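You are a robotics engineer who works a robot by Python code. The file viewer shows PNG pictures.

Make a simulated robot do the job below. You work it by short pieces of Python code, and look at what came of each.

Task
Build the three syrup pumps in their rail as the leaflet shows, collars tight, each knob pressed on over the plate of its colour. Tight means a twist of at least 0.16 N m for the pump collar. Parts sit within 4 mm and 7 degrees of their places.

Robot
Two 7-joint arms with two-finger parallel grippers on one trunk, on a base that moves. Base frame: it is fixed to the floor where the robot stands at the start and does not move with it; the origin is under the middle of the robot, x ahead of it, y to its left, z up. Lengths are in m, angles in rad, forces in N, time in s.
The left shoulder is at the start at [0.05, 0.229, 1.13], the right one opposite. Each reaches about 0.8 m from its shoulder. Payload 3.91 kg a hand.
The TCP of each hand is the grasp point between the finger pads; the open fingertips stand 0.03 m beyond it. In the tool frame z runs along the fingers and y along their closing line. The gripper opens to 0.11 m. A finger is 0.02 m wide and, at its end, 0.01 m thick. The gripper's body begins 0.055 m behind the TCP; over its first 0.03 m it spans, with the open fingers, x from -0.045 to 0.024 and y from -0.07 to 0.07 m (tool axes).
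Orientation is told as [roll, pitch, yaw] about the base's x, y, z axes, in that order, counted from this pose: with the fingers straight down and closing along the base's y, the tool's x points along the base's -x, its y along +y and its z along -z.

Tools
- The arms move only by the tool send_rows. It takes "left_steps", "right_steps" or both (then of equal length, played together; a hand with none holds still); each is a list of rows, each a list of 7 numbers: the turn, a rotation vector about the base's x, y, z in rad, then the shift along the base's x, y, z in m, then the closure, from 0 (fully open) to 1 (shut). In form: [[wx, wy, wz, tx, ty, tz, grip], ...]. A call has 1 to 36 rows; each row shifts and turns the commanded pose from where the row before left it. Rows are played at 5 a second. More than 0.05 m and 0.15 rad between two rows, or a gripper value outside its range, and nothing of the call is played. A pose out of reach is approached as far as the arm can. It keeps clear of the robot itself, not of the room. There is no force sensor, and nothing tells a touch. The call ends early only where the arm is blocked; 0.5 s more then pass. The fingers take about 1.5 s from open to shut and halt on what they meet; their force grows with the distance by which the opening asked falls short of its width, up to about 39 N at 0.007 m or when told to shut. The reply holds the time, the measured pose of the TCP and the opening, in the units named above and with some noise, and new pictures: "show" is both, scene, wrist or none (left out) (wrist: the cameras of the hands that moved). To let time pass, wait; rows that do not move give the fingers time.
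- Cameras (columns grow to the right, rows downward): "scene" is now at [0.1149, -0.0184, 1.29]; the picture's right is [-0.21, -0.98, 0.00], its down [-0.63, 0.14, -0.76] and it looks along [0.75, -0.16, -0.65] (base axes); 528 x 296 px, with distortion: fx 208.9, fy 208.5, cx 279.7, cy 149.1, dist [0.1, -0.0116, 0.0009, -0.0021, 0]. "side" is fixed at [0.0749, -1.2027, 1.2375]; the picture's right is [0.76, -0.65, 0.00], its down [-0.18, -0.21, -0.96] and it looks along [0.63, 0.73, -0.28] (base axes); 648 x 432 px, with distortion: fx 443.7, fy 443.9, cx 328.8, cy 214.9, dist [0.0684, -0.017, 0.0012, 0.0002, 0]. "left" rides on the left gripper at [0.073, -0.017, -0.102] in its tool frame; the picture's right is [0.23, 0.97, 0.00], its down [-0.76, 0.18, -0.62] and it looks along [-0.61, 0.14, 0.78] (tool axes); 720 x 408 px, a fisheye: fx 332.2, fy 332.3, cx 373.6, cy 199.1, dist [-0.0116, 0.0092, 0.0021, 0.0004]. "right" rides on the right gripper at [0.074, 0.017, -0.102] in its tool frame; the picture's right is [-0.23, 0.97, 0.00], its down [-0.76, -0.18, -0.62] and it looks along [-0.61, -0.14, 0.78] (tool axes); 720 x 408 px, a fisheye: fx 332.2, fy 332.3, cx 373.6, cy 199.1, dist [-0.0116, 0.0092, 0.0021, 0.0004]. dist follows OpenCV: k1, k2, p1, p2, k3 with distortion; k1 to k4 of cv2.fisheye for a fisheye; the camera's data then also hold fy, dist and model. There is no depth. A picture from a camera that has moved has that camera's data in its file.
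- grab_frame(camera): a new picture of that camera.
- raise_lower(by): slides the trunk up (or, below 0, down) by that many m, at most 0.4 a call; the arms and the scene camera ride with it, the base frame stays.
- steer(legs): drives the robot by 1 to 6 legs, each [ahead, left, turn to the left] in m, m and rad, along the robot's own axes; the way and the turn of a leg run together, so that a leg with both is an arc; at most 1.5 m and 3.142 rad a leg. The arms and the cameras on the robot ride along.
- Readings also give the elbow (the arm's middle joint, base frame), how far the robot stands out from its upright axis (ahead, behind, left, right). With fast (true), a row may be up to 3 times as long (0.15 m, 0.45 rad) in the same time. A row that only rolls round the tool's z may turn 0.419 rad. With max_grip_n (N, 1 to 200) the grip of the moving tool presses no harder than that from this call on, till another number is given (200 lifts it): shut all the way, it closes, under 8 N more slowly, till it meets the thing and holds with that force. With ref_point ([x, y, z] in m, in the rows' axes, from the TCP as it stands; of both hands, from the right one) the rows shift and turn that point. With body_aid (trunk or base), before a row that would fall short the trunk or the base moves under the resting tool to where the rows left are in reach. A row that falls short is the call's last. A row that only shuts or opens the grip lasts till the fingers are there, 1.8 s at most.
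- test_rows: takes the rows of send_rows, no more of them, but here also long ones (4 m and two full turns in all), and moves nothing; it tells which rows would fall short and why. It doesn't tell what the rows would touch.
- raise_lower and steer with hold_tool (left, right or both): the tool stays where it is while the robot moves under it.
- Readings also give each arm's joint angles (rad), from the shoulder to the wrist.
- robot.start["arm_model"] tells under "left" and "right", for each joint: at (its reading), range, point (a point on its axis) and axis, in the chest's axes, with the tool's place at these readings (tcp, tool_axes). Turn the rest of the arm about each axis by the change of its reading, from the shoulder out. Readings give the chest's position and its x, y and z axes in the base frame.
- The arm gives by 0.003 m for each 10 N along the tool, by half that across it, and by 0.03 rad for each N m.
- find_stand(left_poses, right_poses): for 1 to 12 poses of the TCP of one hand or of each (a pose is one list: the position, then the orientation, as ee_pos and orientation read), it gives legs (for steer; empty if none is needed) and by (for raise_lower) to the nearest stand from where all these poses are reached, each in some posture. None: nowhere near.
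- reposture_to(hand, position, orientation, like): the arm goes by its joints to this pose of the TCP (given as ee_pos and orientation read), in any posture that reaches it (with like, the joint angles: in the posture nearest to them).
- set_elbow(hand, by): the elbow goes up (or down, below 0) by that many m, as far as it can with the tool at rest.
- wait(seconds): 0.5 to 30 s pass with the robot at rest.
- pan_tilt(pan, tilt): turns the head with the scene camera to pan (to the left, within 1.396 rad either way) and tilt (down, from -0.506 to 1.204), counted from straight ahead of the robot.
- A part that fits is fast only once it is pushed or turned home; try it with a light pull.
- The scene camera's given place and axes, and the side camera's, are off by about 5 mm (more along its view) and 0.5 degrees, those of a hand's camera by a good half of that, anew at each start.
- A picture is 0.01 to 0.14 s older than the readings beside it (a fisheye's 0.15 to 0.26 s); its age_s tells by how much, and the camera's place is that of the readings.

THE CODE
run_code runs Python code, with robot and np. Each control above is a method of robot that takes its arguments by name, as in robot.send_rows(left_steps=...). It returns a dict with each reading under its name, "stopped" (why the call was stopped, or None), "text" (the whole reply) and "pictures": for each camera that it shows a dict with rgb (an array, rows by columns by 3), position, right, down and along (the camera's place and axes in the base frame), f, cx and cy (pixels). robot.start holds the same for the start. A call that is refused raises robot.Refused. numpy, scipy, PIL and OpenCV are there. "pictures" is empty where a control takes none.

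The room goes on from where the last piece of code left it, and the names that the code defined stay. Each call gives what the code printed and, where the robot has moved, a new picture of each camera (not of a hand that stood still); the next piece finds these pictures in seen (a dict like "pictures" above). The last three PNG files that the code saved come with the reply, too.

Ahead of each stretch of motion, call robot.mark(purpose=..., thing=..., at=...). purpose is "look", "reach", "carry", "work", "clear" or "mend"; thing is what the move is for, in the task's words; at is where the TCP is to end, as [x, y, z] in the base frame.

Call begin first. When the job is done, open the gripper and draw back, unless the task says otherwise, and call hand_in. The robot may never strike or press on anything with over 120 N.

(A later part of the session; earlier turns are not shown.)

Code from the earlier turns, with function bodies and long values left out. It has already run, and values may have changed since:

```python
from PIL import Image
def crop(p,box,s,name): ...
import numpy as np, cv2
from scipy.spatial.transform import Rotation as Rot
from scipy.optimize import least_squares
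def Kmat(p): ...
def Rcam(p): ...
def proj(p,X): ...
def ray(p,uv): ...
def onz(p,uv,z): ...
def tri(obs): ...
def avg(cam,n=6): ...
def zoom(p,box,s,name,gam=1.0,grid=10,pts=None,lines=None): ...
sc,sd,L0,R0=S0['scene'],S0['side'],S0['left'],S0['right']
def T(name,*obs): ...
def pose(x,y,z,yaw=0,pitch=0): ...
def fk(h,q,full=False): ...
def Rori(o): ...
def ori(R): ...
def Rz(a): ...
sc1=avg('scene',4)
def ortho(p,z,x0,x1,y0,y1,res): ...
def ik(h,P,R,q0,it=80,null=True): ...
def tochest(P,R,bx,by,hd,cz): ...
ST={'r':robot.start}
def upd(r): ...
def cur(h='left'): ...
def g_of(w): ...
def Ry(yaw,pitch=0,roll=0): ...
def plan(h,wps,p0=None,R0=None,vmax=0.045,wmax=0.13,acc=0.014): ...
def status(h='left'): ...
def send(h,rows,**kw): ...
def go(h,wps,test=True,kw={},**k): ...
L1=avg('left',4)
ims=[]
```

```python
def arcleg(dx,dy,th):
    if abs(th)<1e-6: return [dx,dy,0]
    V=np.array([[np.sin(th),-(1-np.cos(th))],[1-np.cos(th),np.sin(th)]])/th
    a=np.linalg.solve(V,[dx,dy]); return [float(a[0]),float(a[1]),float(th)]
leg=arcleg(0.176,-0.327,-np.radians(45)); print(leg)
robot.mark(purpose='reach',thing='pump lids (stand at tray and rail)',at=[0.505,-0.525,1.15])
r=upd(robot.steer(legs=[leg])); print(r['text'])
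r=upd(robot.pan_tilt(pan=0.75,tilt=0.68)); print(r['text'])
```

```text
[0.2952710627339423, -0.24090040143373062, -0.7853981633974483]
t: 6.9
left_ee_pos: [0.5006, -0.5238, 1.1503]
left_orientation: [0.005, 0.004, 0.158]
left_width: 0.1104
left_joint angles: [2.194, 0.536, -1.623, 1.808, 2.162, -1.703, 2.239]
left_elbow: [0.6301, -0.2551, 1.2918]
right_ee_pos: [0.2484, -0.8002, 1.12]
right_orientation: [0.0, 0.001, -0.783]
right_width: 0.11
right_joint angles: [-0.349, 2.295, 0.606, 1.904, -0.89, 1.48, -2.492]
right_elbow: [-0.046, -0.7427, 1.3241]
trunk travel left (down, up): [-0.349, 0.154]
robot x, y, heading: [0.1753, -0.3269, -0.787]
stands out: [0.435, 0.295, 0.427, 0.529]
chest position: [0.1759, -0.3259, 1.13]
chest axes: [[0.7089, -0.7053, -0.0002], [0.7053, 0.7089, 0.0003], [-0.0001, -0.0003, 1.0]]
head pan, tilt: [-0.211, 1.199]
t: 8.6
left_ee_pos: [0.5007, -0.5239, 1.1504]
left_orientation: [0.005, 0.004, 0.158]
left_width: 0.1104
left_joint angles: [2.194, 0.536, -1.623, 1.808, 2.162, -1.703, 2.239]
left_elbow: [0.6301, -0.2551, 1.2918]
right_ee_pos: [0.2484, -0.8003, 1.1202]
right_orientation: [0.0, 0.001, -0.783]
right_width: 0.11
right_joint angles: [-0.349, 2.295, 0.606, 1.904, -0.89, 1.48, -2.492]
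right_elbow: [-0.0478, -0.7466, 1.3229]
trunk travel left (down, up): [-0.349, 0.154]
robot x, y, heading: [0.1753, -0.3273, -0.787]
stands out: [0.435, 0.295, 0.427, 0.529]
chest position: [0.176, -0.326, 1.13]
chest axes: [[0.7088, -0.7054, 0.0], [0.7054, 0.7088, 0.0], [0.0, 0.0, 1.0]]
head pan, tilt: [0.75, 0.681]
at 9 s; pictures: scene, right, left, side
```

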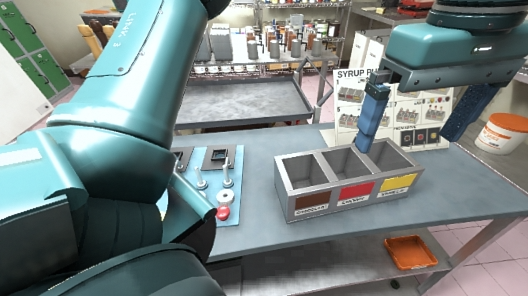

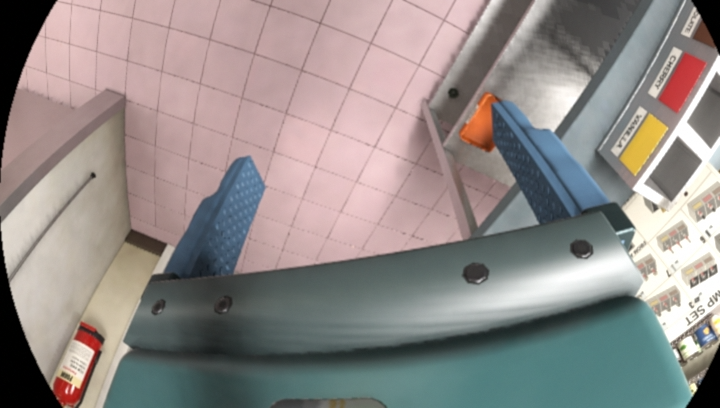

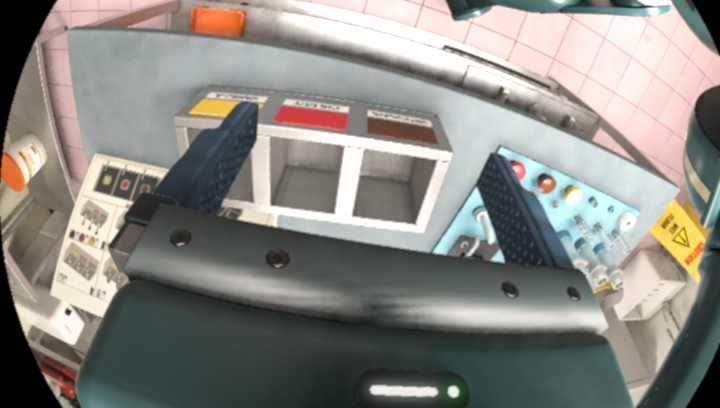

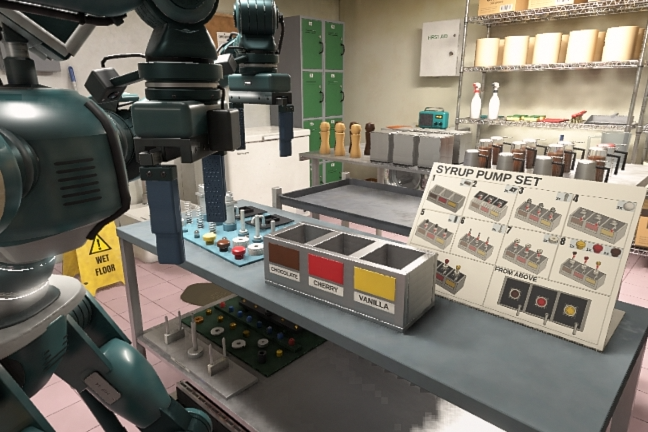

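```python
V={}
def snap(name,cam='left',n=5):
    p=avg(cam,n); p['cam']=cam
    if cam in('left','right'):
        p['tcp'],p['Rt']=cur(cam); p['w']=ST['r'][cam+'_width']
    V[name]=p; return p
L2=snap('L2'); R2=snap('R2','right'); sc2=snap('sc2','scene')
for nm,p,cam in [('L0',L0,'left'),('R0',R0,'right')]:
    p['cam']=cam; p['tcp']=np.array(robot.start[cam+'_ee_pos']); p['Rt']=Rori(robot.start[cam+'_orientation']); V[nm]=p
L1['cam']='left'; L1['tcp']=np.array([0.3705,0.0893,1.1503]); L1['Rt']=Rori(np.radians([0.29,0.23,54.09])); V['L1']=L1
sc['cam']='scene'; V['sc']=sc; sd['cam']='side'; V['sd']=sd; sc1['cam']='scene'; V['sc1']=sc1
for k in ['L0','L1','L2']:
    p=V[k]; print(p['Rt'].T@(p['position']-p['tcp']), (Rcam(p)@p['Rt']).ravel())
zoom(L2,(165,75,465,245),4.7,'a.png',grid=20)
zoom(sc2,(265,60,465,230),7,'b.png')
zoom(L2,(420,130,660,300),6,'c.png',grid=20,gam=1.4)
```

```text
[ 0.0727 -0.0188 -0.1023] [ 0.227   0.9739 -0.0025 -0.7609  0.1757 -0.6246 -0.6079  0.1437  0.7809]
[ 0.0739 -0.0174 -0.1023] [ 0.2287  0.9735  0.0005 -0.7611  0.1791 -0.6234 -0.607   0.1422  0.7819]
[ 0.0743 -0.0189 -0.1018] [ 0.2293  0.9734  0.0009 -0.7605  0.1797 -0.624  -0.6076  0.1424  0.7814]
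at 9 s; pictures: a.png, b.png, c.png
```

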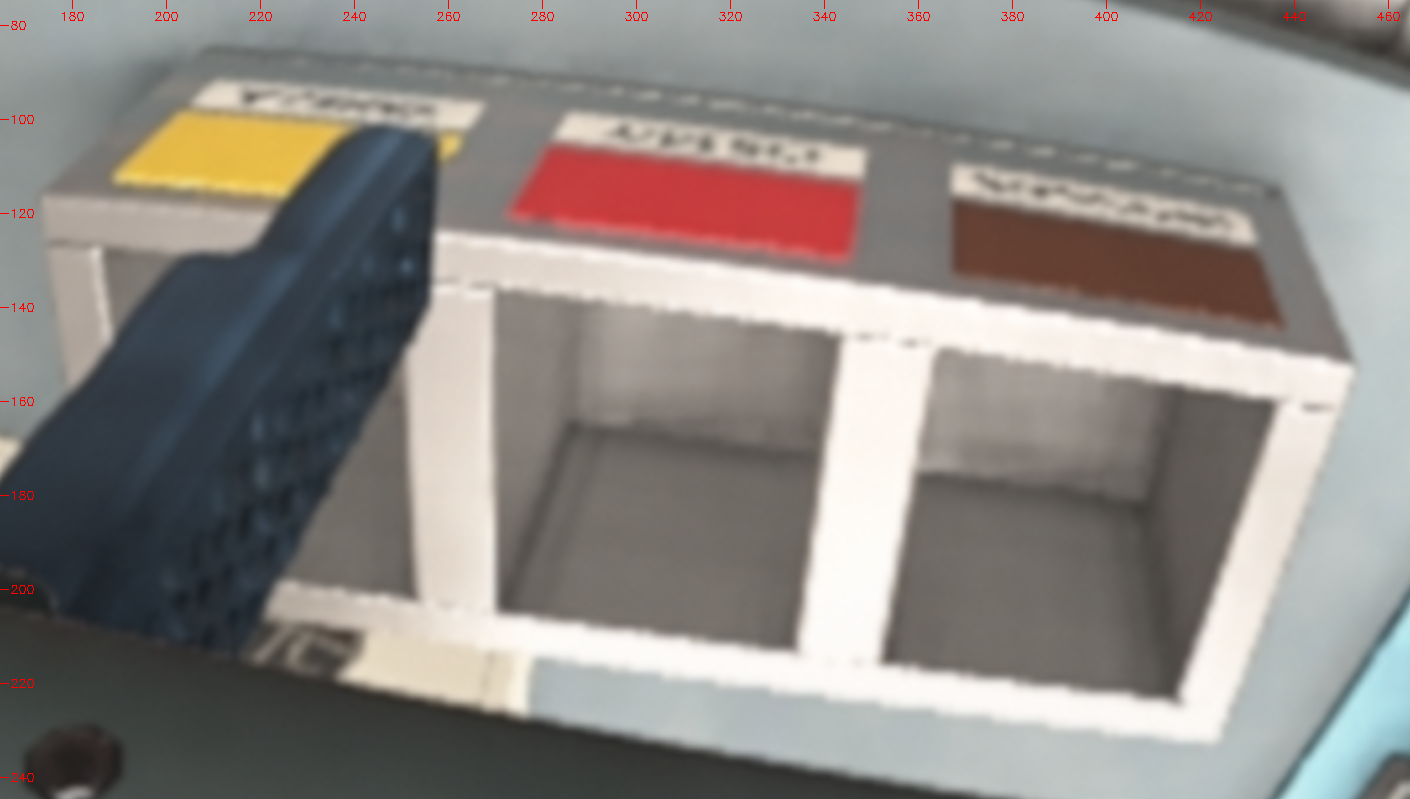

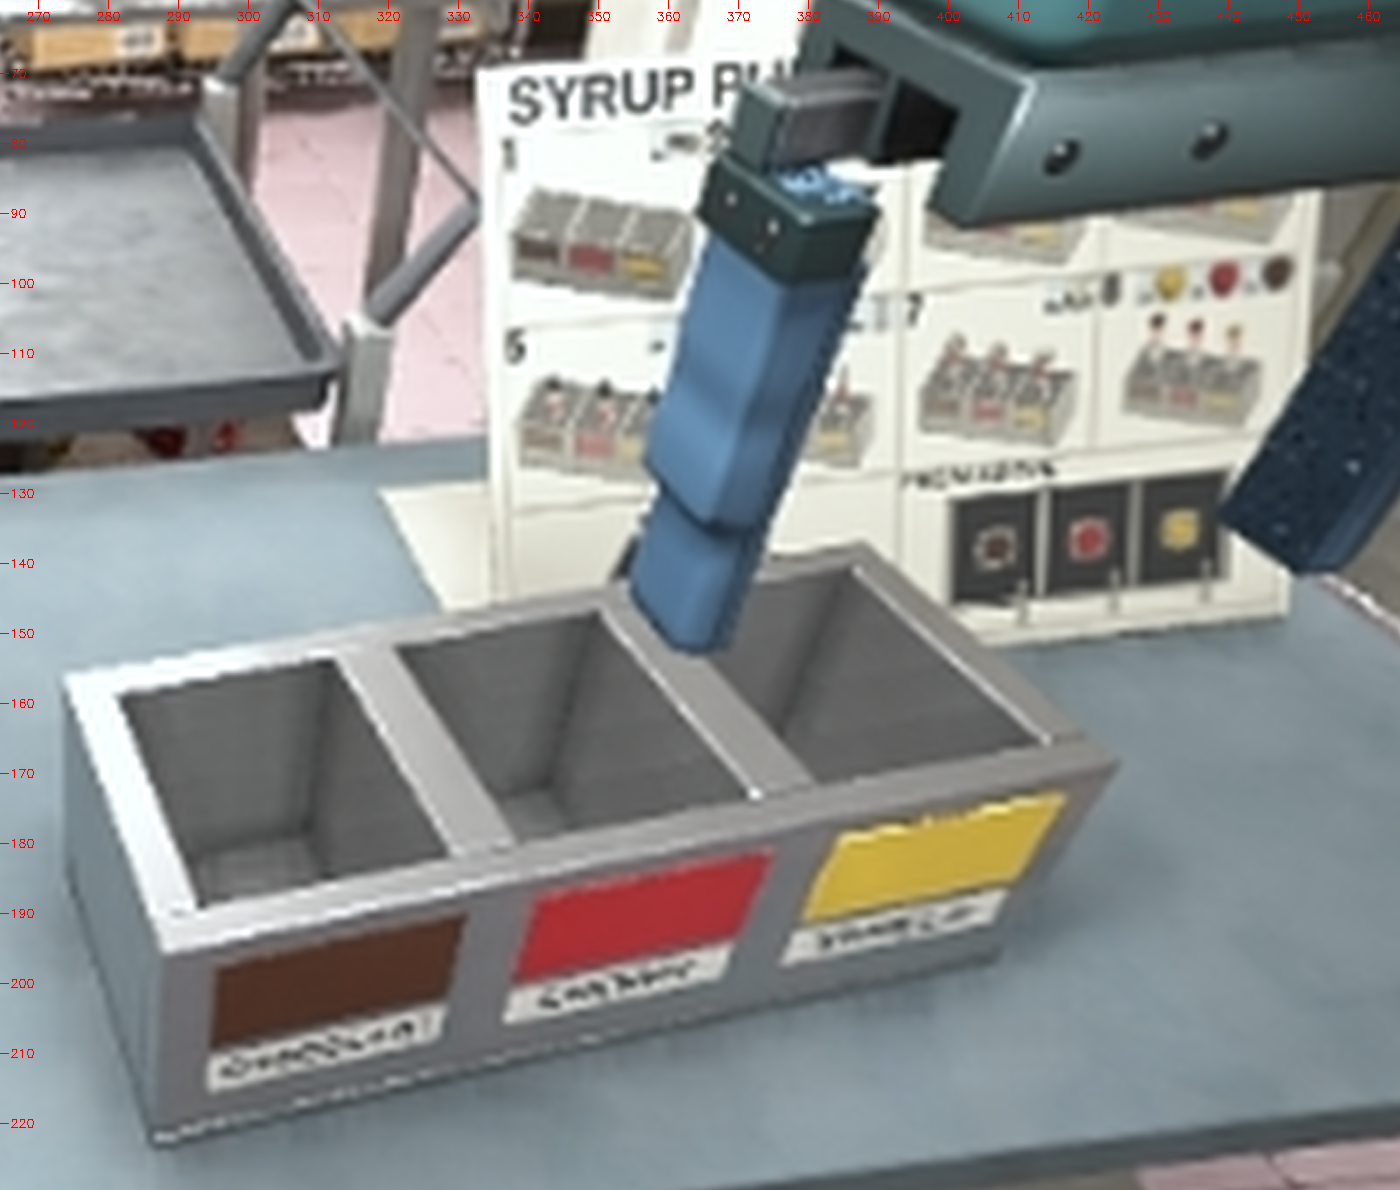

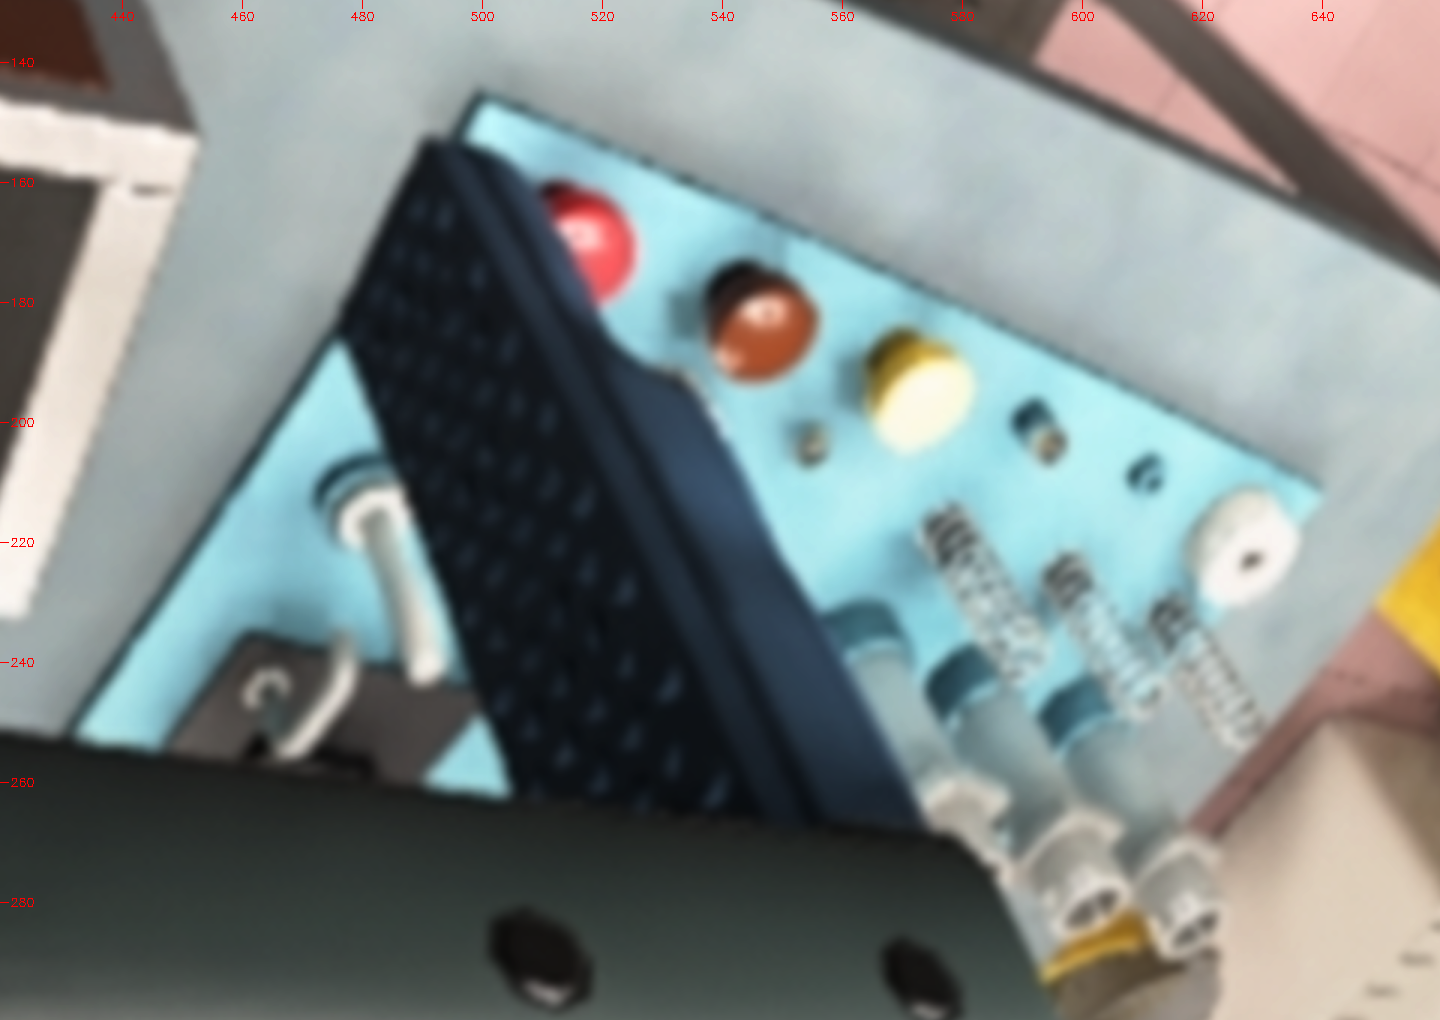

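```python
robot.mark(purpose='reach',thing='pump lid (right one on the tray)',at=[0.84,-0.16,0.845])
go('left',[dict(p=[0.66,-0.33,1.08],R=Ry(6),w=0.095,b=0.1),dict(p=[0.745,-0.17,1.0],R=Ry(3),w=0.08)])
L3=snap('L3')
for i in range(2):
    q=robot.grab_frame(camera='left')['pictures']['left']; print(q['position'],q['along'],q['right'])
p=L3; print(p['Rt'].T@(p['position']-p['tcp']), (Rcam(p)@p['Rt']).ravel())
zoom(L3,(200,0,600,260),3.5,'a.png',grid=20)
```

```text
13 rows; every row is in reach
t 12.1 left pos [ 0.7459 -0.1695  0.9986] ori deg [-0.06  0.11  3.21] w 0.0804 q [2.046, 1.794, -1.756, 1.93, 1.574, -1.869, 0.984] chest [0.1751, -0.3264, 1.1275] stopped None
[ 0.6726 -0.1941  1.1015] [ 0.5968  0.1743 -0.7832] [-0.2812  0.9597 -0.0007]
[ 0.6726 -0.1941  1.1015] [ 0.5968  0.1743 -0.7832] [-0.2812  0.9597 -0.0007]
[ 0.0748 -0.0206 -0.1027] [ 0.2271  0.9739  0.0002 -0.7614  0.1776 -0.6234 -0.6072  0.1414  0.7819]
at 12 s; pictures: scene, left, side, a.png
```

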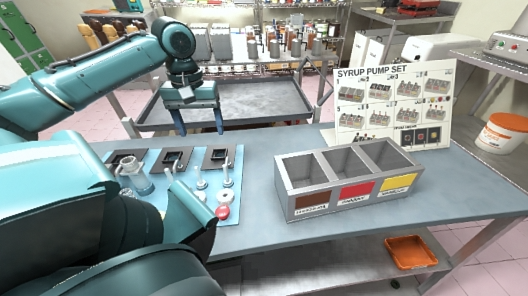

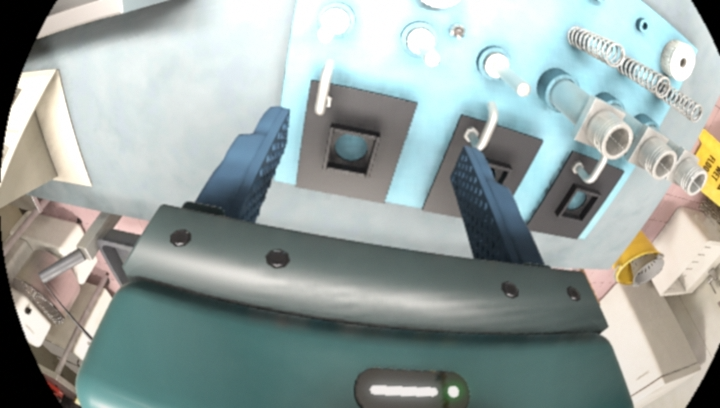

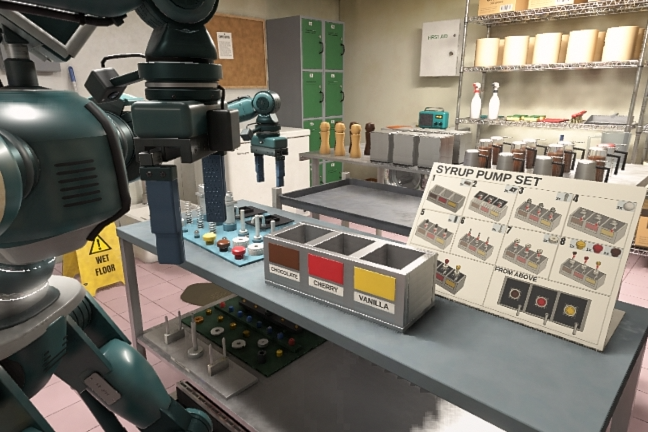

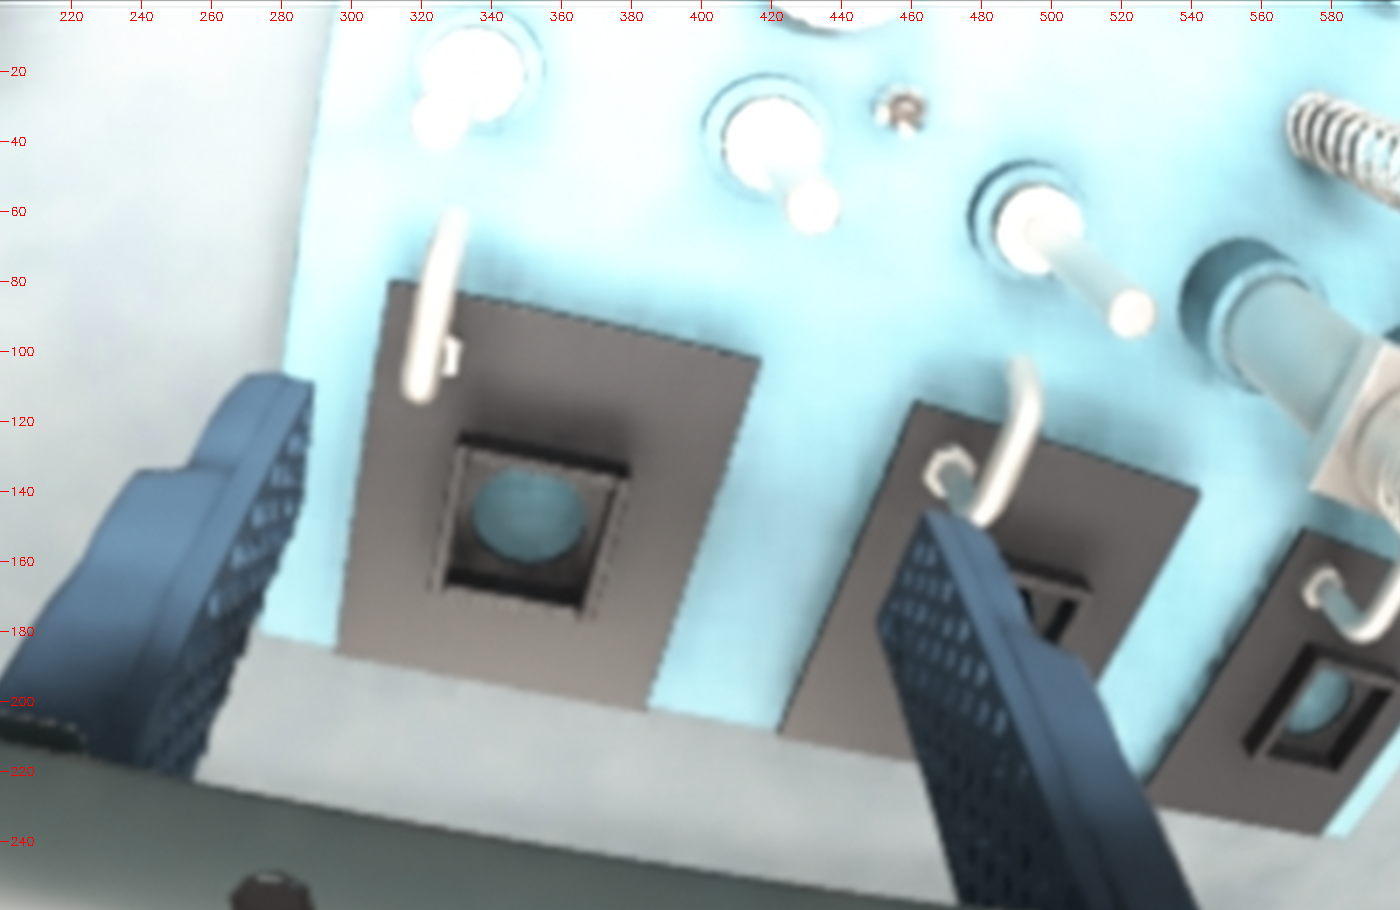

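```python
CT=np.array([0.073,-0.017,-0.102]); CR=np.array([[0.2278,0.9737,0.0],[-0.7611,0.1780,-0.6237],[-0.6073,0.1421,0.7816]])
u,s,vt=np.linalg.svd(CR); CR=u@vt
def camtool(p):
    Rt=Rcam(p).T@CR; return p['position']-Rt@CT,Rt
def fkw(r,h='left'):
    P,R=fk(h,r[h+'_joint angles']); C=np.array(r['chest axes']).T
    return C@P+r['chest position'],C@R
data=[('L0',[1.972, 0.415, -1.246, 1.78, 2.065, -1.937, 1.522],[0.0006, 0.0006, 1.1308],0.0),
('L1',[2.194, 0.538, -1.623, 1.806, 2.161, -1.703, 2.241],[-0.0, -0.0004, 1.1288],0.0),
('L2',[2.194, 0.536, -1.623, 1.808, 2.162, -1.703, 2.239],[0.176, -0.326, 1.13],-0.783),
('L3',ST['r']['left_joint angles'],ST['r']['chest position'],np.arctan2(ST['r']['chest axes'][0][1],ST['r']['chest axes'][0][0]))]
for n,q,c,hd in data:
    P,R=fk('left',q); P=Rz(hd)@P+c; R=Rz(hd)@R
    pc,Rc=camtool(V[n]); print(n,'ee',V[n]['tcp'],'cam-ee',(pc-V[n]['tcp'])*1e3,'fk-ee',(P-V[n]['tcp'])*1e3,'ori ee',ori(V[n]['Rt']),'cam',ori(Rc),'fk',ori(R))
print(ST['r']['text'])
```

```text
L0 ee [0.3468 0.0618 1.176 ] cam-ee [ 0.3366 -1.5407  0.4361] fk-ee [ 0.826  -0.1134  0.9567] ori ee [-0.003  0.     0.002] cam [-0.0003 -0.0006  0.0012] fk [-0.0011  0.0013  0.0012]
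L1 ee [0.3705 0.0893 1.1503] cam-ee [-0.2426 -0.9617  0.2671] fk-ee [ 0.5694  0.5522 -0.4026] ori ee [0.0051 0.004  0.944 ] cam [0.0045 0.0043 0.945 ] fk [0.003  0.0047 0.9465]
L2 ee [ 0.5007 -0.5239  1.1504] cam-ee [-0.9391 -2.0501 -0.1755] fk-ee [0.9316 0.3149 0.2131] ori ee [0.005 0.004 0.158] cam [0.0042 0.0034 0.1596] fk [0.0051 0.0037 0.1581]
L3 ee [ 0.7459 -0.1695  0.9986] cam-ee [-1.5787 -3.7407  0.7093] fk-ee [-0.1142 -0.4558  0.8227] ori ee [-0.001  0.002  0.056] cam [-0.0013  0.0023  0.0552] fk [0.0002 0.0017 0.0544]
t: 12.1
left_ee_pos: [0.7459, -0.1695, 0.9986]
left_orientation: [-0.001, 0.002, 0.056]
left_width: 0.0804
left_joint angles: [2.046, 1.794, -1.756, 1.93, 1.574, -1.869, 0.984]
left_elbow: [0.5589, 0.0493, 1.0995]
right_ee_pos: [0.2484, -0.8002, 1.1202]
right_orientation: [0.0, 0.001, -0.783]
right_width: 0.11
right_joint angles: [-0.347, 2.297, 0.607, 1.901, -0.887, 1.485, -2.494]
right_elbow: [-0.0455, -0.7436, 1.324]
left joints allow a turn about the tool's z of: [3.84, -1.92]
trunk travel left (down, up): [-0.349, 0.154]
robot x, y, heading: [0.1753, -0.3273, -0.787]
stands out: [0.435, 0.295, 0.587, 0.528]
chest position: [0.1751, -0.3264, 1.1275]
chest axes: [[0.7088, -0.7054, 0.0], [0.7054, 0.7088, 0.0], [0.0, 0.0, 1.0]]
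head pan, tilt: [0.75, 0.681]
at 12 s; pictures: none, as the robot has not moved
```

```python
from scipy.ndimage import map_coordinates, gaussian_filter
import time
def seg(a,b,n=10,m=0.08):
    t=np.linspace(m,1-m,n)[:,None]; return np.array(a)*(1-t)+np.array(b)*t
def place(pts,x,y,yaw,z=0): return np.array(pts,float)@Rz(yaw).T+[x,y,z]
def rect(hx,hy,z,cx=0,cy=0,n=10):
    c=[(cx-hx,cy+hy,z),(cx-hx,cy-hy,z),(cx+hx,cy-hy,z),(cx+hx,cy+hy,z)]
    return {k:seg(c[i],c[(i+1)%4],n) for i,k in enumerate('FRBL')}
def circ(x,y,z,r,a0=0,a1=360,n=24):
    a=np.radians(np.linspace(a0,a1,n,endpoint=(a1-a0<360))); return np.c_[x+r*np.cos(a),y+r*np.sin(a),np.full(n,z)]
def edgefind(p,X,rad=2.5,thr=4,sign=0,uv=None):
    if 'g' not in p: p['g']=gaussian_filter(p['rgb'].astype(float),(0.6,0.6,0))
    if uv is None: uv=proj(p,X)
    t=np.gradient(uv,axis=0); t/=np.linalg.norm(t,axis=1)[:,None]+1e-12; nrm=np.c_[-t[:,1],t[:,0]]
    d=np.arange(-rad-0.5,rad+0.51,0.25); prof=0
    for o in (-0.7,0,0.7):
        pts=uv[:,None,:]+d[None,:,None]*nrm[:,None,:]+o*t[:,None,:]
        prof=prof+np.stack([map_coordinates(p['g'][:,:,c],[pts[...,1],pts[...,0]],order=1,mode='nearest') for c in range(3)],-1)/3
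    df=prof[:,4:]-prof[:,:-4]; g=np.linalg.norm(df,axis=2)/np.sqrt(3); dd=d[2:-2]
    if sign: g=g*(np.sign(df.sum(2))==sign)
    k=g.argmax(1); ok=(k>0)&(k<len(dd)-1)&(g.max(1)>thr); off=np.zeros(len(uv))
    for i in range(len(uv)):
        w=np.clip(g[i]-0.7*g[i,k[i]],0,None); w[np.abs(dd-dd[k[i]])>1.3]=0; off[i]=(w@dd)/(w.sum()+1e-9)
    H,W=p['rgb'].shape[:2]; ok&=(uv[:,0]>3)&(uv[:,0]<W-4)&(uv[:,1]>3)&(uv[:,1]<H-4)
    return uv+off[:,None]*nrm,nrm,ok
def fingermask(p):
    if 'fm' in p: return p['fm']
    m=np.zeros(p['rgb'].shape[:2],np.uint8)
    if p['cam'] in('left','right'):
        q=dict(p); q['position']=CT; q['right'],q['down'],q['along']=CR
        for s in (1,-1):
            y=s*p['w']/2; pts=[]
            for z,hx,th in [(0.032,0.011,0.011),(0.005,0.012,0.013),(0.0,0.013,0.021),(-0.06,0.017,0.023)]:
                pts+=[(a*hx,y+s*b,z) for a in(1,-1) for b in(-0.001,th)]
            cv2.fillConvexPoly(m,cv2.convexHull(proj(q,pts).astype(np.int32)),1)
        cv2.fillPoly(m,[np.array([(0,408),(70,380),(110,230),(140,190),(185,200),(400,243),(590,265),(640,380),(720,408)],np.int32)],1)
        m=cv2.dilate(m,np.ones((7,7),np.uint8))
        if p['cam']=='right': m=np.roll(m[:,::-1],28,1)
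    p['fm']=m; return m
def camadj(p,dt,dr,dw=(0,0,0),base=None):
    q=dict(p); R=Rcam(p); pos=p['position']
    if base=='ee' and p['cam']=='left': R=CR@p['Rt'].T; pos=p['tcp']+p['Rt']@CT
    q['position']=pos+R.T@np.array(dt)+dw; R2=Rot.from_rotvec(dr).as_matrix()@R; q['right'],q['down'],q['along']=R2; return q
print([ (s,proj(dict(L3,position=CT,right=CR[0],down=CR[1],along=CR[2]),[(0.01,s*0.0402,0.03),(-0.01,s*0.0402,0.03)])) for s in(-1,1)])
print([ (s,proj(dict(L3,position=CT,right=CR[0],down=CR[1],along=CR[2]),[(0.01,s*0.0552,0.03),(-0.01,s*0.0552,0.03)])) for s in(-1,1)])
L0['w']=L1['w']=0.1104; R0['w']=0.11
a=zoom(L3,(250,95,310,165),9,None,gam=0.6); b=zoom(L3,(435,130,495,200),9,None,gam=0.6)
c=zoom(L1,(220,90,280,160),9,None,gam=0.6); d=zoom(L1,(462,140,522,210),9,None,gam=0.6)
Image.fromarray(np.vstack([np.hstack([a,b]),np.hstack([c,d])])).save('a.png')
zoom(L3,(480,0,720,250),5,'b.png',grid=20,gam=1.5)
```

```text
[(-1, array([[288.9385, 110.8179],
       [284.8514, 149.2778]])), (1, array([[462.374 , 147.1228],
       [447.7883, 180.9911]]))]
[(-1, array([[256.6029, 105.6033],
       [254.6096, 144.0248]])), (1, array([[490.1105, 154.2544],
       [474.4238, 186.7245]]))]
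at 12 s; pictures: a.png, b.png
```

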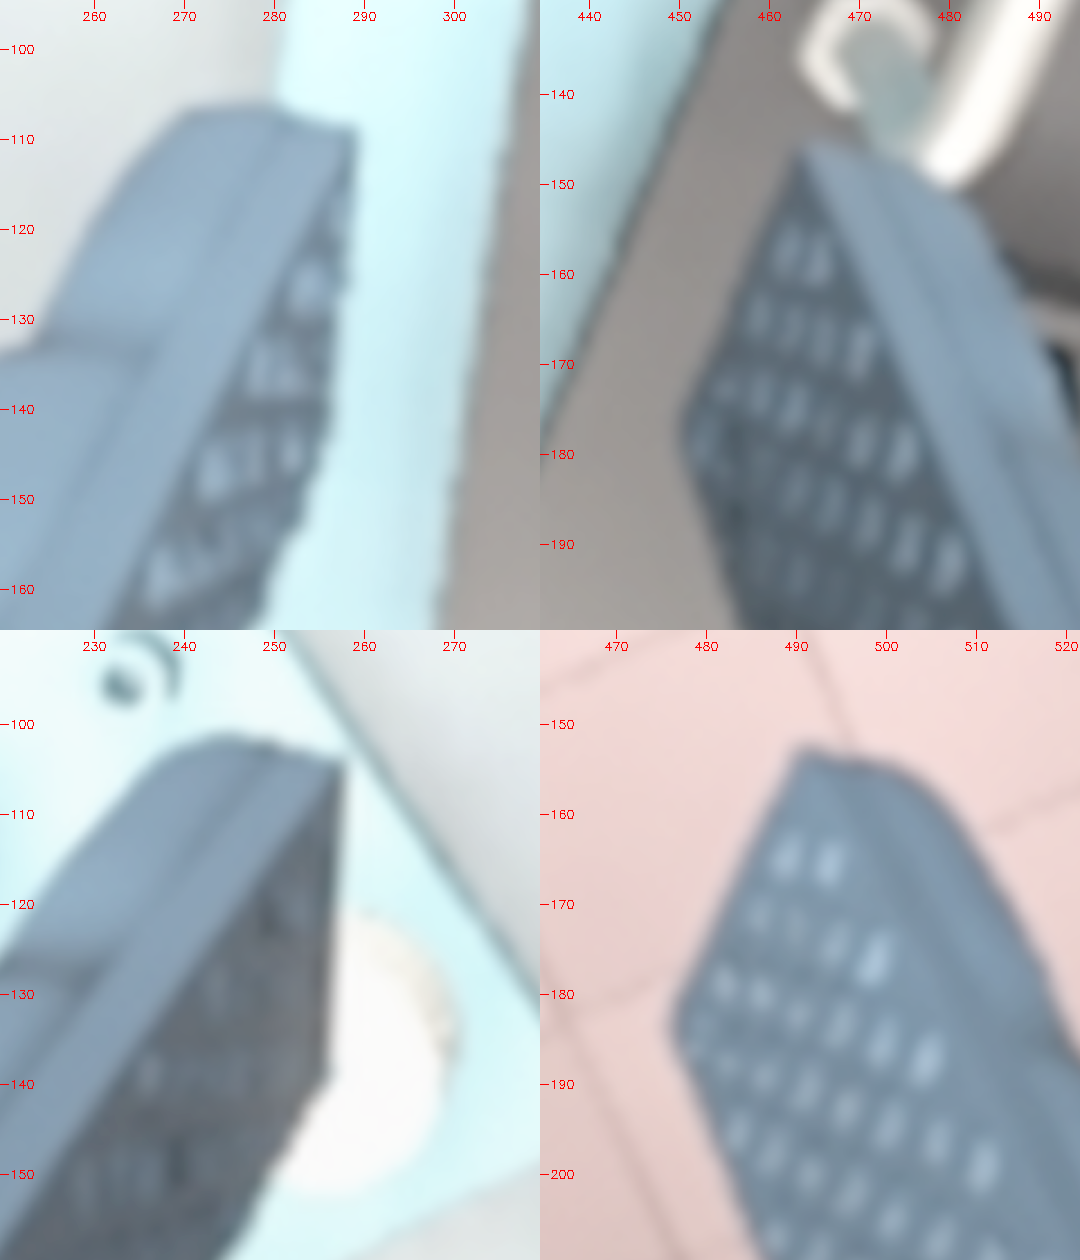

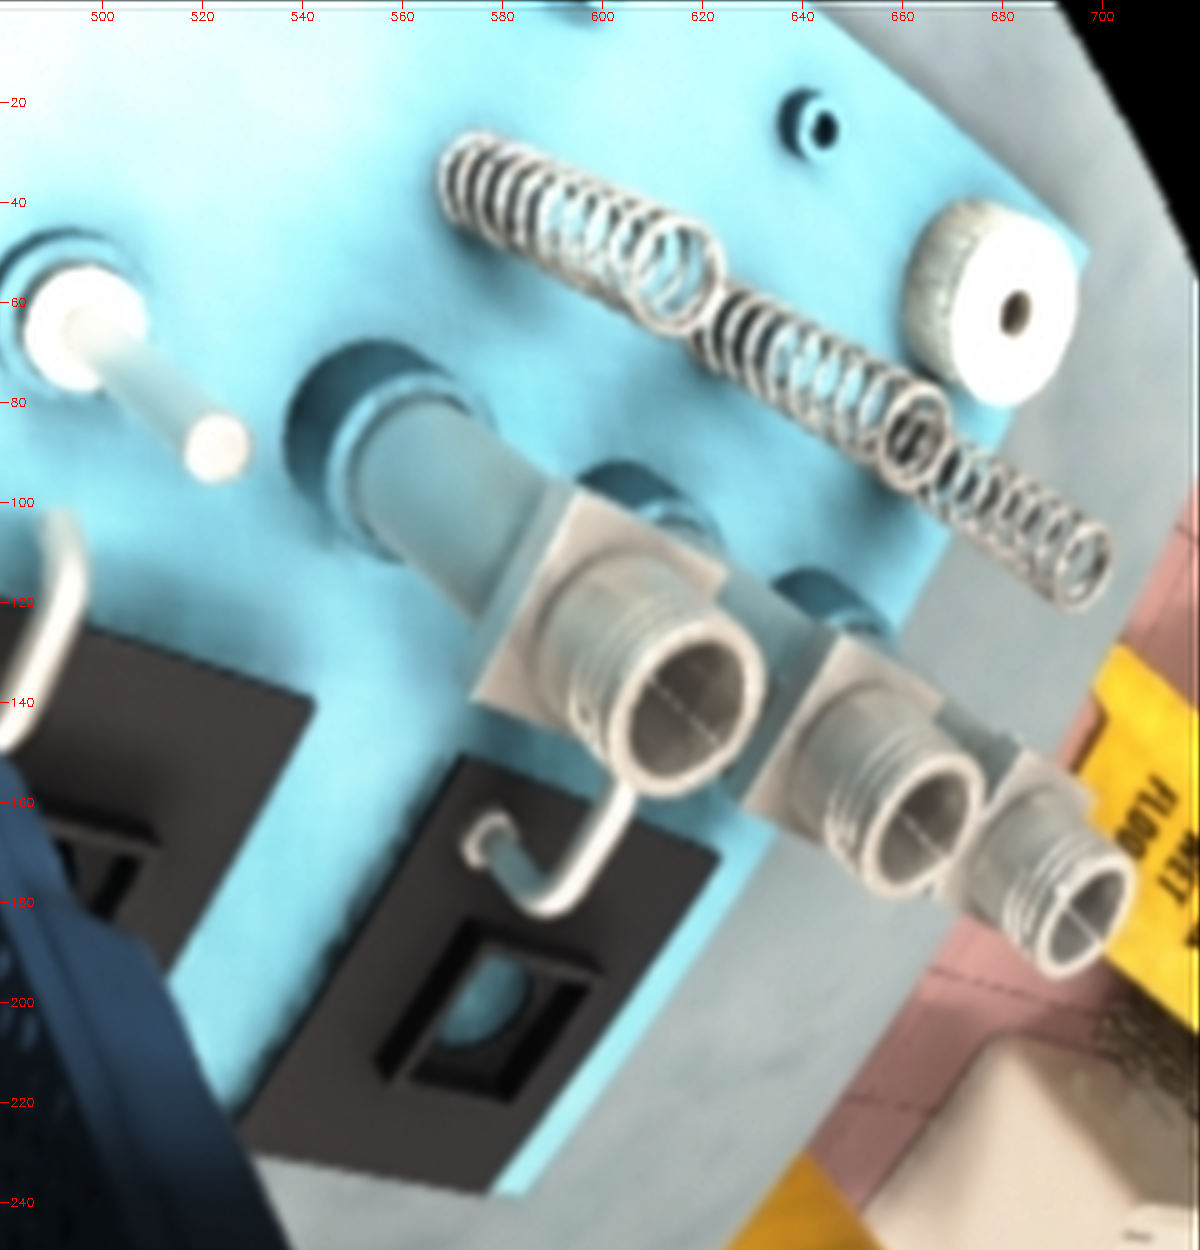

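```python
PR=dict(rx=(0.69,.02),ry=(-0.538,.02),ra=(0.22,.05),rz=(0.91,.01),rA=(0.179,.01),rB=(0.068,.01),wa=(0.045,.01),wb=(0.055,.01),wp=(0.114,.01),
 ph=(0.044,.01),pz1=(-0.008,.01),pz0=(-0.052,.01),
 tx=(0.735,.03),ty=(-0.02,.02),ta=(0.055,.03),tz=(0.80,.01),tA=(0.228,.01),tB=(0.165,.03),
 lz=(0.812,.01),lhx=(0.062,.01),lhy=(0.05,.01),lrh=(0.025,.005),lrz=(0.012,.005),lr=(0.017,.005),
 l1x=(0.82,.02),l1y=(0.135,.02),l1a=(0.05,.05),l2x=(0.83,.02),l2y=(-0.01,.02),l2a=(0.05,.05),l3x=(0.838,.02),l3y=(-0.16,.02),l3a=(0.05,.05),fh=(0.0095,.001),fz=(0.03,.0005))
for c,st,sr in [('left',.003,.005),('right',.003,.005),('scene',.005,.009),('side',.005,.009)]:
    for k in 'xyz': PR[c+'t'+k]=(0,st); PR[c+'r'+k]=(0,sr)
def railp(m,x,y,z=0): return place([(x,y,z)],m['rx'],m['ry'],m['ra'],m['rz'])[0]
def trayp(m,x,y,z=0): return place([(x,y,z)],m['tx'],m['ty'],m['ta'],m['tz'])[0]
def lidp(m,i,x,y,z=0): return place([(x,y,z)],m['l%dx'%i],m['l%dy'%i],m['l%da'%i],m['lz'])[0]
SG=dict(FL=(-1,1),FR=(-1,-1),BR=(1,-1),BL=(1,1))
def mp(m,n):
    k,c=n.split('_') if '_' in n else (n,None)
    if c in SG:
        a,b=SG[c]
        if k=='rail': return railp(m,a*m['rB'],b*m['rA'])
        if k[0]=='w': return railp(m,a*m['wb'],b*m['wa']+(2-int(k[1]))*m['wp'])
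        if k[0]=='p': return railp(m,-m['rB']-0.0005,b*m['ph']+(2-int(k[1]))*m['wp'],m['pz1'] if a>0 else m['pz0'])
        if k=='tray': return trayp(m,a*m['tB'],b*m['tA'])
        if k[:3]=='lid': return lidp(m,int(k[3]),a*m['lhx'],b*m['lhy'])
        if k[:3]=='rim': return lidp(m,int(k[3]),a*m['lrh'],b*m['lrh'],m['lrz'])
    return np.array([m[n+'.x'],m[n+'.y'],m[n+'.z']])
OBS={
'tray_FL':dict(sc=(170.3,190.3),L0=(421.5,168),R0=(661,108.8),sd=(161.5,225.5),L2=(640,211),L1=(287,144.5),L3=(697.5,49.5)),
'tray_FR':dict(sc=(317,160.5),L0=(174.5,134),R0=(420,159.3),sd=(239.5,265),L2=(499.7,146.3)),
'tray_BR':dict(L3=(272,180.3),sc=(288.3,112)),'tray_BL':dict(L3=(584,238.8)),
'rail_FL':dict(sc=(359.3,129),sd=(263,235.5),L0=(89,155.5),R0=(332.5,222),L2=(452.5,152),sc2=(287.5,195.7)),
'rail_BL':dict(sc=(333.5,109.7),sd=(299.5,222),L0=(118.5,215.5),L2=(423.5,232.5),sc2=(273.5,156)),
'rail_FR':dict(sc=(443,104.5),sd=(405.5,274.5),L2=(174,116.5),sc2=(424.5,168.3)),
'rail_BR':dict(sc=(409,89),sd=(437.5,253.5),sc2=(387.5,137)),
'w1_FL':dict(L2=(436,160),sc2=(293,189.3),L0=(87,162.3),R0=(326.5,233.3)),'w1_FR':dict(L2=(363.5,148.7),sc2=(329.3,182),L0=(59.7,164.5),R0=(274,252)),
'w1_BL':dict(L2=(415.5,223.5),sc2=(281.7,158.7),L0=(108.7,209.5),sc=(340.7,110.5)),'w1_BR':dict(L2=(352.5,215.3),sc2=(312.3,153.5),L0=(82,208.3)),
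'w2_FL':dict(L2=(343.7,146),sc2=(338,180.2)),'w2_FR':dict(L2=(269.5,136.3),sc2=(372,173.3)),'w2_BL':dict(L2=(334.5,213),sc2=(321,152)),'w2_BR':dict(L2=(270.3,205),sc2=(350,147)),
'w3_FR':dict(L2=(186.3,127.3),sc2=(413,165.3),sd=(400.5,269.3)),'w3_BR':dict(sc2=(385.7,140.7),sd=(425,252.7)),
'p1_BL':dict(L2=(438,144.3),sc2=(295.3,198),sd=(268.3,242.3),R0=(321,220)),'p1_BR':dict(L2=(367,132.7),sc2=(331.5,190),sd=(298.7,250.5),R0=(268.7,239.7)),
'p1_FL':dict(L2=(432,128),sc2=(294.5,210),sd=(268.7,261),R0=(324.3,199)),'p1_FR':dict(L2=(367,117),sc2=(328,202.3),sd=(298.7,270.3),R0=(276,218)),
'p2_BL':dict(L2=(346,130.3),sc2=(341,188),sd=(307.7,253)),'p2_BR':dict(L2=(272.5,121),sc2=(375.3,180.7),sd=(343.3,262.7)),
'p3_BR':dict(L2=(188.3,113.3),sc2=(417,172.7),sd=(395.3,277.3)),'p3_FR':dict(L2=(203,98),sc2=(409,185.3),sd=(394,300.7)),
'lid3_FR':dict(L3=(310.7,79.7),sc=(291,127),L2=(460,235)),'lid3_FL':dict(L3=(417.3,102),sc=(266.5,130.5),L1=(98,52)),'lid3_BL':dict(L3=(384.3,202.7),sc=(260,114.5),L1=(68.5,92)),'lid3_BR':dict(L3=(295.7,186),sc=(283,111.5),L1=(41.5,52.5)),
'rim3_FR':dict(L3=(330,127)),'rim3_FL':dict(L3=(379.7,136.7)),'rim3_BL':dict(L3=(368,177),L1=(65,72)),'rim3_BR':dict(L3=(322.5,168.5),L1=(53,53)),
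'lid2_FR':dict(L3=(461,114),sc=(252,133),sd=(262,228)),'lid2_FL':dict(L3=(542.7,140.3),sd=(245,222)),'lid2_BR':dict(L3=(421.7,208.7),sd=(294,220),L1=(81,110.3)),'lid2_BL':dict(L1=(112,150)),
'lid1_FR':dict(L3=(572,150)),'lid1_FL':dict(L3=(624,170.7),sc=(188.5,143)),'lid1_BL':dict(L3=(577,238.3)),'lid1_BR':dict(L1=(126,167),sd=(267,211)),
'collar1':dict(sc=(185,174.3),L0=(395,185.3),R0=(650.3,132.7),sd=(176,220),L2=(628.3,223),L3=(682.5,62)),
'collar2':dict(sc=(278.2,147.5),R0=(499.7,190.7),sd=(240,239),L1=(127.7,1.5)),
'collar3':dict(sc=(298.7,144),R0=(454.6,200.8),sd=(255.7,245.7)),
'ballA':dict(sc=(236.6,167),L0=(310.7,168.5),R0=(583,142.7),sd=(196,231.5),L1=(203.3,58),L2=(594,204)),
'ballC':dict(sc=(262.5,155.5),L0=(260,176),sd=(223.7,238.5),L1=(157,22.3),L2=(555,203.7)),
'ballD':dict(sc=(267.5,144.3),L0=(245,196.5),R0=(515,200.3),L1=(126,30),L3=(457.3,31.5)),
'seatB':dict(sc=(211.7,173.7),L0=(354,171.5),R0=(616.5,132),L1=(233,95.7),L3=(644.3,25.5)),
'cyl1':dict(sc=(176.3,127.7),R0=(669.5,213),sd=(203,184.5),L3=(696.3,183.3),L2=(618.5,284)),
'cyl2':dict(sc=(203,123.8),R0=(639.5,224),sd=(214.5,188),L3=(664,164.3),L1=(153.5,165),L2=(601.5,280.7)),
'cyl3':dict(L3=(617.3,140.7),L1=(121.3,125.3),sd=(227,192.5)),
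'pl1':dict(sc=(252.5,127),sd=(241.8,209.8),L3=(523,89.3),L1=(108.3,73.3)),
'pl2':dict(sc=(274,124.3),sd=(256.8,215.3),L3=(432,58.3),L1=(82.3,35)),
'pl3':dict(sc=(294.3,121),sd=(272.2,220.8),L3=(325,35),L2=(490.7,241)),
'spr3':dict(L3=(615,54.7),L1=(162.5,89)),'spr2':dict(L3=(663,86.7),L1=(192.5,130.7),R0=(631,178),L0=(348.7,218)),'spr1':dict(L3=(695.7,112.7),R0=(662.3,169),L0=(392,224)),
}
FING=[((1,-0.0402),(289.5,108.5)),((-1,-0.0402),(286,144.5)),((1,0.0402),(463.5,145)),((-1,0.0402),(449.5,177.5)),((1,-0.0552),(258,104)),((-1,-0.0552),(256.3,140)),((1,0.0552),(490.3,152)),((-1,0.0552),(475.7,183))]
def addfree():
    for n,o in OBS.items():
        if '_' not in n and n+'.x' not in PR:
            X,_=tri([(V[k],uv) for k,uv in o.items()])
            for k,x in zip('xyz',X): PR[n+'.'+k]=(x,0.05)
addfree()
def vcam(m,k,base):
    p=V[k]; c=p['cam']; return camadj(p,[m[c+'t'+a] for a in 'xyz'],[m[c+'r'+a] for a in 'xyz'],[m.get(k+'d'+a,0) for a in 'xyz'],base)
def toolcam(m):
    return camadj(dict(L3,position=CT,right=CR[0],down=CR[1],along=CR[2]),[m['leftt'+a] for a in 'xyz'],[m['leftr'+a] for a in 'xyz'])
def BA(base,sv=0.0003,m0=None,extra=None,verbose=True):
    pr=dict(PR); views=sorted({k for o in OBS.values() for k in o})
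    for k in views:
        if k[0]=='L':
            for a in 'xyz': pr[k+'d'+a]=(0,sv)
    keys=list(pr); mu=np.array([pr[k][0] for k in keys]); sg=np.array([pr[k][1] for k in keys])
    byv={k:[(n,o[k]) for n,o in OBS.items() if k in o] for k in views}
    def res(x,split=False):
        m=dict(zip(keys,mu+x*sg)); out={}; pts={n:mp(m,n) for n in OBS}
        for k in views: out[k]=(proj(vcam(m,k,base),[pts[n] for n,_ in byv[k]])-np.array([uv for _,uv in byv[k]])).ravel()/0.6
        out['fing']=(proj(toolcam(m),[(a*m['fh'],y,m['fz']) for (a,y),_ in FING])-np.array([uv for _,uv in FING])).ravel()/0.6
        if split: return out
        r=np.concatenate(list(out.values())); r=np.sign(r)*np.sqrt(2*2.25*(np.sqrt(1+r*r/2.25)-1))
        return np.r_[r,x]
    x0=np.zeros(len(keys)) if m0 is None else np.array([(m0.get(k,mu[i])-mu[i])/sg[i] for i,k in enumerate(keys)])
    s=least_squares(res,x0,diff_step=None,method='lm',max_nfev=20*len(keys)); m=dict(zip(keys,mu+s.x*sg))
    C=np.linalg.inv(s.jac.T@s.jac); sd_=dict(zip(keys,np.sqrt(np.diag(C))*sg))
    o=res(s.x,True); print(base,'cost %.1f'%s.cost,{k:round(float(np.sqrt(np.mean(v**2))*0.6),2) for k,v in o.items()})
    if verbose:
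        for k in views:
            e=o[k].reshape(-1,2)*0.6
            bad=[(byv[k][i][0],np.round(e[i],1).tolist()) for i in range(len(e)) if np.linalg.norm(e[i])>1.5]
            if bad: print(' ',k,bad)
    return m,sd_
t0=time.time()
mA,sA=BA('cam'); mB,sB=BA('ee'); print(time.time()-t0)
for k in PR:
    if '.' not in k: print(k,'%.4f %.4f +-%.4f'%(mA[k],mB[k],sA[k]),end=' | ')
```

```text
cam cost 128.1 {'L0': 0.55, 'L1': 0.66, 'L2': 0.38, 'L3': 0.41, 'R0': 0.35, 'sc': 0.87, 'sc2': 0.32, 'sd': 0.56, 'fing': 0.54}
  L0 [('ballD', [1.6, 1.6])]
  L1 [('rim3_BR', [-1.5, -1.7]), ('pl2', [0.2, -2.1])]
  sc [('lid2_FR', [2.7, 0.5]), ('lid1_FL', [-4.8, 1.4])]
  sd [('rail_BL', [2.6, -1.1]), ('rail_BR', [-0.6, -1.4]), ('lid2_FL', [-1.5, -0.2])]
ee cost 113.9 {'L0': 0.63, 'L1': 0.53, 'L2': 0.35, 'L3': 0.34, 'R0': 0.34, 'sc': 0.86, 'sc2': 0.32, 'sd': 0.57, 'fing': 0.44}
  L0 [('ballD', [2.0, 1.7])]
  L1 [('rim3_BR', [-1.6, -1.2]), ('pl2', [0.1, -1.6])]
  sc [('rail_FL', [1.3, 0.9]), ('lid2_FR', [2.6, 0.4]), ('lid1_FL', [-4.8, 1.3])]
  sd [('rail_BL', [2.7, -1.1]), ('rail_BR', [-0.6, -1.4]), ('lid2_FL', [-1.5, -0.2])]
10.411240339279175
rx 0.6866 0.6879 +-0.0006 | ry -0.5454 -0.5428 +-0.0004 | ra 0.2123 0.2137 +-0.0015 | rz 0.9049 0.9055 +-0.0009 | rA 0.1790 0.1789 +-0.0004 | rB 0.0694 0.0695 +-0.0003 | wa 0.0455 0.0455 +-0.0002 | wb 0.0539 0.0539 +-0.0003 | wp 0.1159 0.1158 +-0.0003 | ph 0.0451 0.0451 +-0.0002 | pz1 -0.0105 -0.0106 +-0.0005 | pz0 -0.0573 -0.0573 +-0.0006 | tx 0.7406 0.7411 +-0.0007 | ty -0.0235 -0.0208 +-0.0006 | ta 0.0444 0.0478 +-0.0014 | tz 0.7931 0.7935 +-0.0010 | tA 0.2301 0.2298 +-0.0005 | tB 0.1645 0.1645 +-0.0004 | lz 0.8005 0.8010 +-0.0010 | lhx 0.0639 0.0638 +-0.0003 | lhy 0.0523 0.0521 +-0.0003 | lrh 0.0247 0.0246 +-0.0002 | lrz 0.0117 0.0118 +-0.0008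 | lr 0.0170 0.0170 +-0.0050 | l1x 0.8300 0.8299 +-0.0008 | l1y 0.1336 0.1363 +-0.0011 | l1a 0.0455 0.0498 +-0.0066 | l2x 0.8370 0.8374 +-0.0008 | l2y -0.0172 -0.0140 +-0.0007 | l2a 0.0442 0.0475 +-0.0052 | l3x 0.8443 0.8451 +-0.0008 | l3y -0.1684 -0.1647 +-0.0004 | l3a 0.0490 0.0531 +-0.0036 | fh 0.0094 0.0094 +-0.0001 | fz 0.0299 0.0299 +-0.0005 | lefttx -0.0006 -0.0009 +-0.0002 | leftrx -0.0011 0.0006 +-0.0011 | leftty 0.0017 0.0015 +-0.0004 | leftry -0.0005 -0.0024 +-0.0010 | lefttz -0.0003 -0.0004 +-0.0005 | leftrz -0.0050 -0.0022 +-0.0006 | righttx 0.0002 0.0021 +-0.0015 | rightrx -0.0006 0.0001 +-0.0034 | rightty -0.0011 -0.0008 +-0.0016 | rightry 0.0029 0.0017 +-0.0027 | righttz 0.0037 0.0040 +-0.0012 | rightrz -0.0081 -0.0063 +-0.0011 | scenetx 0.0023 0.0001 +-0.0014 | scenerx 0.0148 0.0155 +-0.0024 | scenety -0.0012 -0.0023 +-0.0016 | scenery -0.0108 -0.0102 +-0.0019 | scenetz -0.0005 0.0002 +-0.0011 | scenerz -0.0053 -0.0034 +-0.0015 | sidetx -0.0007 -0.0005 +-0.0021 | siderx 0.0062 0.0061 +-0.0023 | sidety 0.0026 0.0015 +-0.0025 | sidery -0.0008 0.0004 +-0.0018 | sidetz 0.0003 0.0028 +-0.0026 | siderz -0.0039 -0.0028 +-0.0027 |
at 12 s; pictures: none, as the robot has not moved
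```

```python
M=mB
for n in OBS:
    if '_' not in n: print(n,mp(M,n))
def RY(a): return Ry(np.degrees(a))
go('left',[dict(p=[0.835,-0.165,0.93],R=RY(0.05),w=0.072,b=0.05),dict(p=[0.845,-0.1647,0.865],w=0.07)])
L4=snap('L4')
def C(k,m=None): return vcam(m or M,k,'ee')
def lidlines(m,i):
    out=[]
    for hx,hy,z in [(m['lhx'],m['lhy'],0),(m['lrh'],m['lrh'],m['lrz'])]:
        out+=[place(s,m['l%dx'%i],m['l%dy'%i],m['l%da'%i],m['lz']) for s in rect(hx,hy,z).values()]
    return out
zoom(L4,(220,0,540,260),4,'a.png',grid=20,lines=[proj(C('L4'),l) for l in lidlines(M,3)])
zoom(seen['side'] if 0 else robot.grab_frame(camera='side')['pictures']['side'],(110,0,320,280),4,'b.png',grid=20,gam=0.7)
pc,Rc=camtool(L4); print('cam-ee',pc-L4['tcp'])
```

```text
collar1 [0.5995 0.1605 0.8141]
collar2 [ 0.662  -0.1375  0.8129]
collar3 [ 0.664  -0.2144  0.8137]
ballA [0.5994 0.0113 0.8109]
ballC [ 0.64   -0.0793  0.8049]
ballD [ 0.6989 -0.1059  0.8031]
seatB [0.595  0.0867 0.8029]
cyl1 [0.705  0.1694 0.9123]
cyl2 [0.7075 0.0928 0.9128]
cyl3 [0.7111 0.0177 0.9124]
pl1 [ 0.7155 -0.0589  0.8719]
pl2 [ 0.7187 -0.1349  0.872 ]
pl3 [ 0.7232 -0.2107  0.8715]
spr3 [0.6513 0.0141 0.864 ]
spr2 [0.6474 0.0897 0.8645]
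spr1 [0.6439 0.1645 0.864 ]
7 rows; every row is in reach
t 14.1 left pos [ 0.8441 -0.1647  0.8662] ori deg [ 0.11 -0.11  2.69] w 0.0701 q [1.772, 1.564, -2.0, 1.473, 1.592, -1.344, 0.737] chest [0.1751, -0.3264, 1.1275] stopped None
cam-ee [-0.0004 -0.0012 -0.0011]
at 14 s; pictures: scene, left, side, a.png, b.png
```

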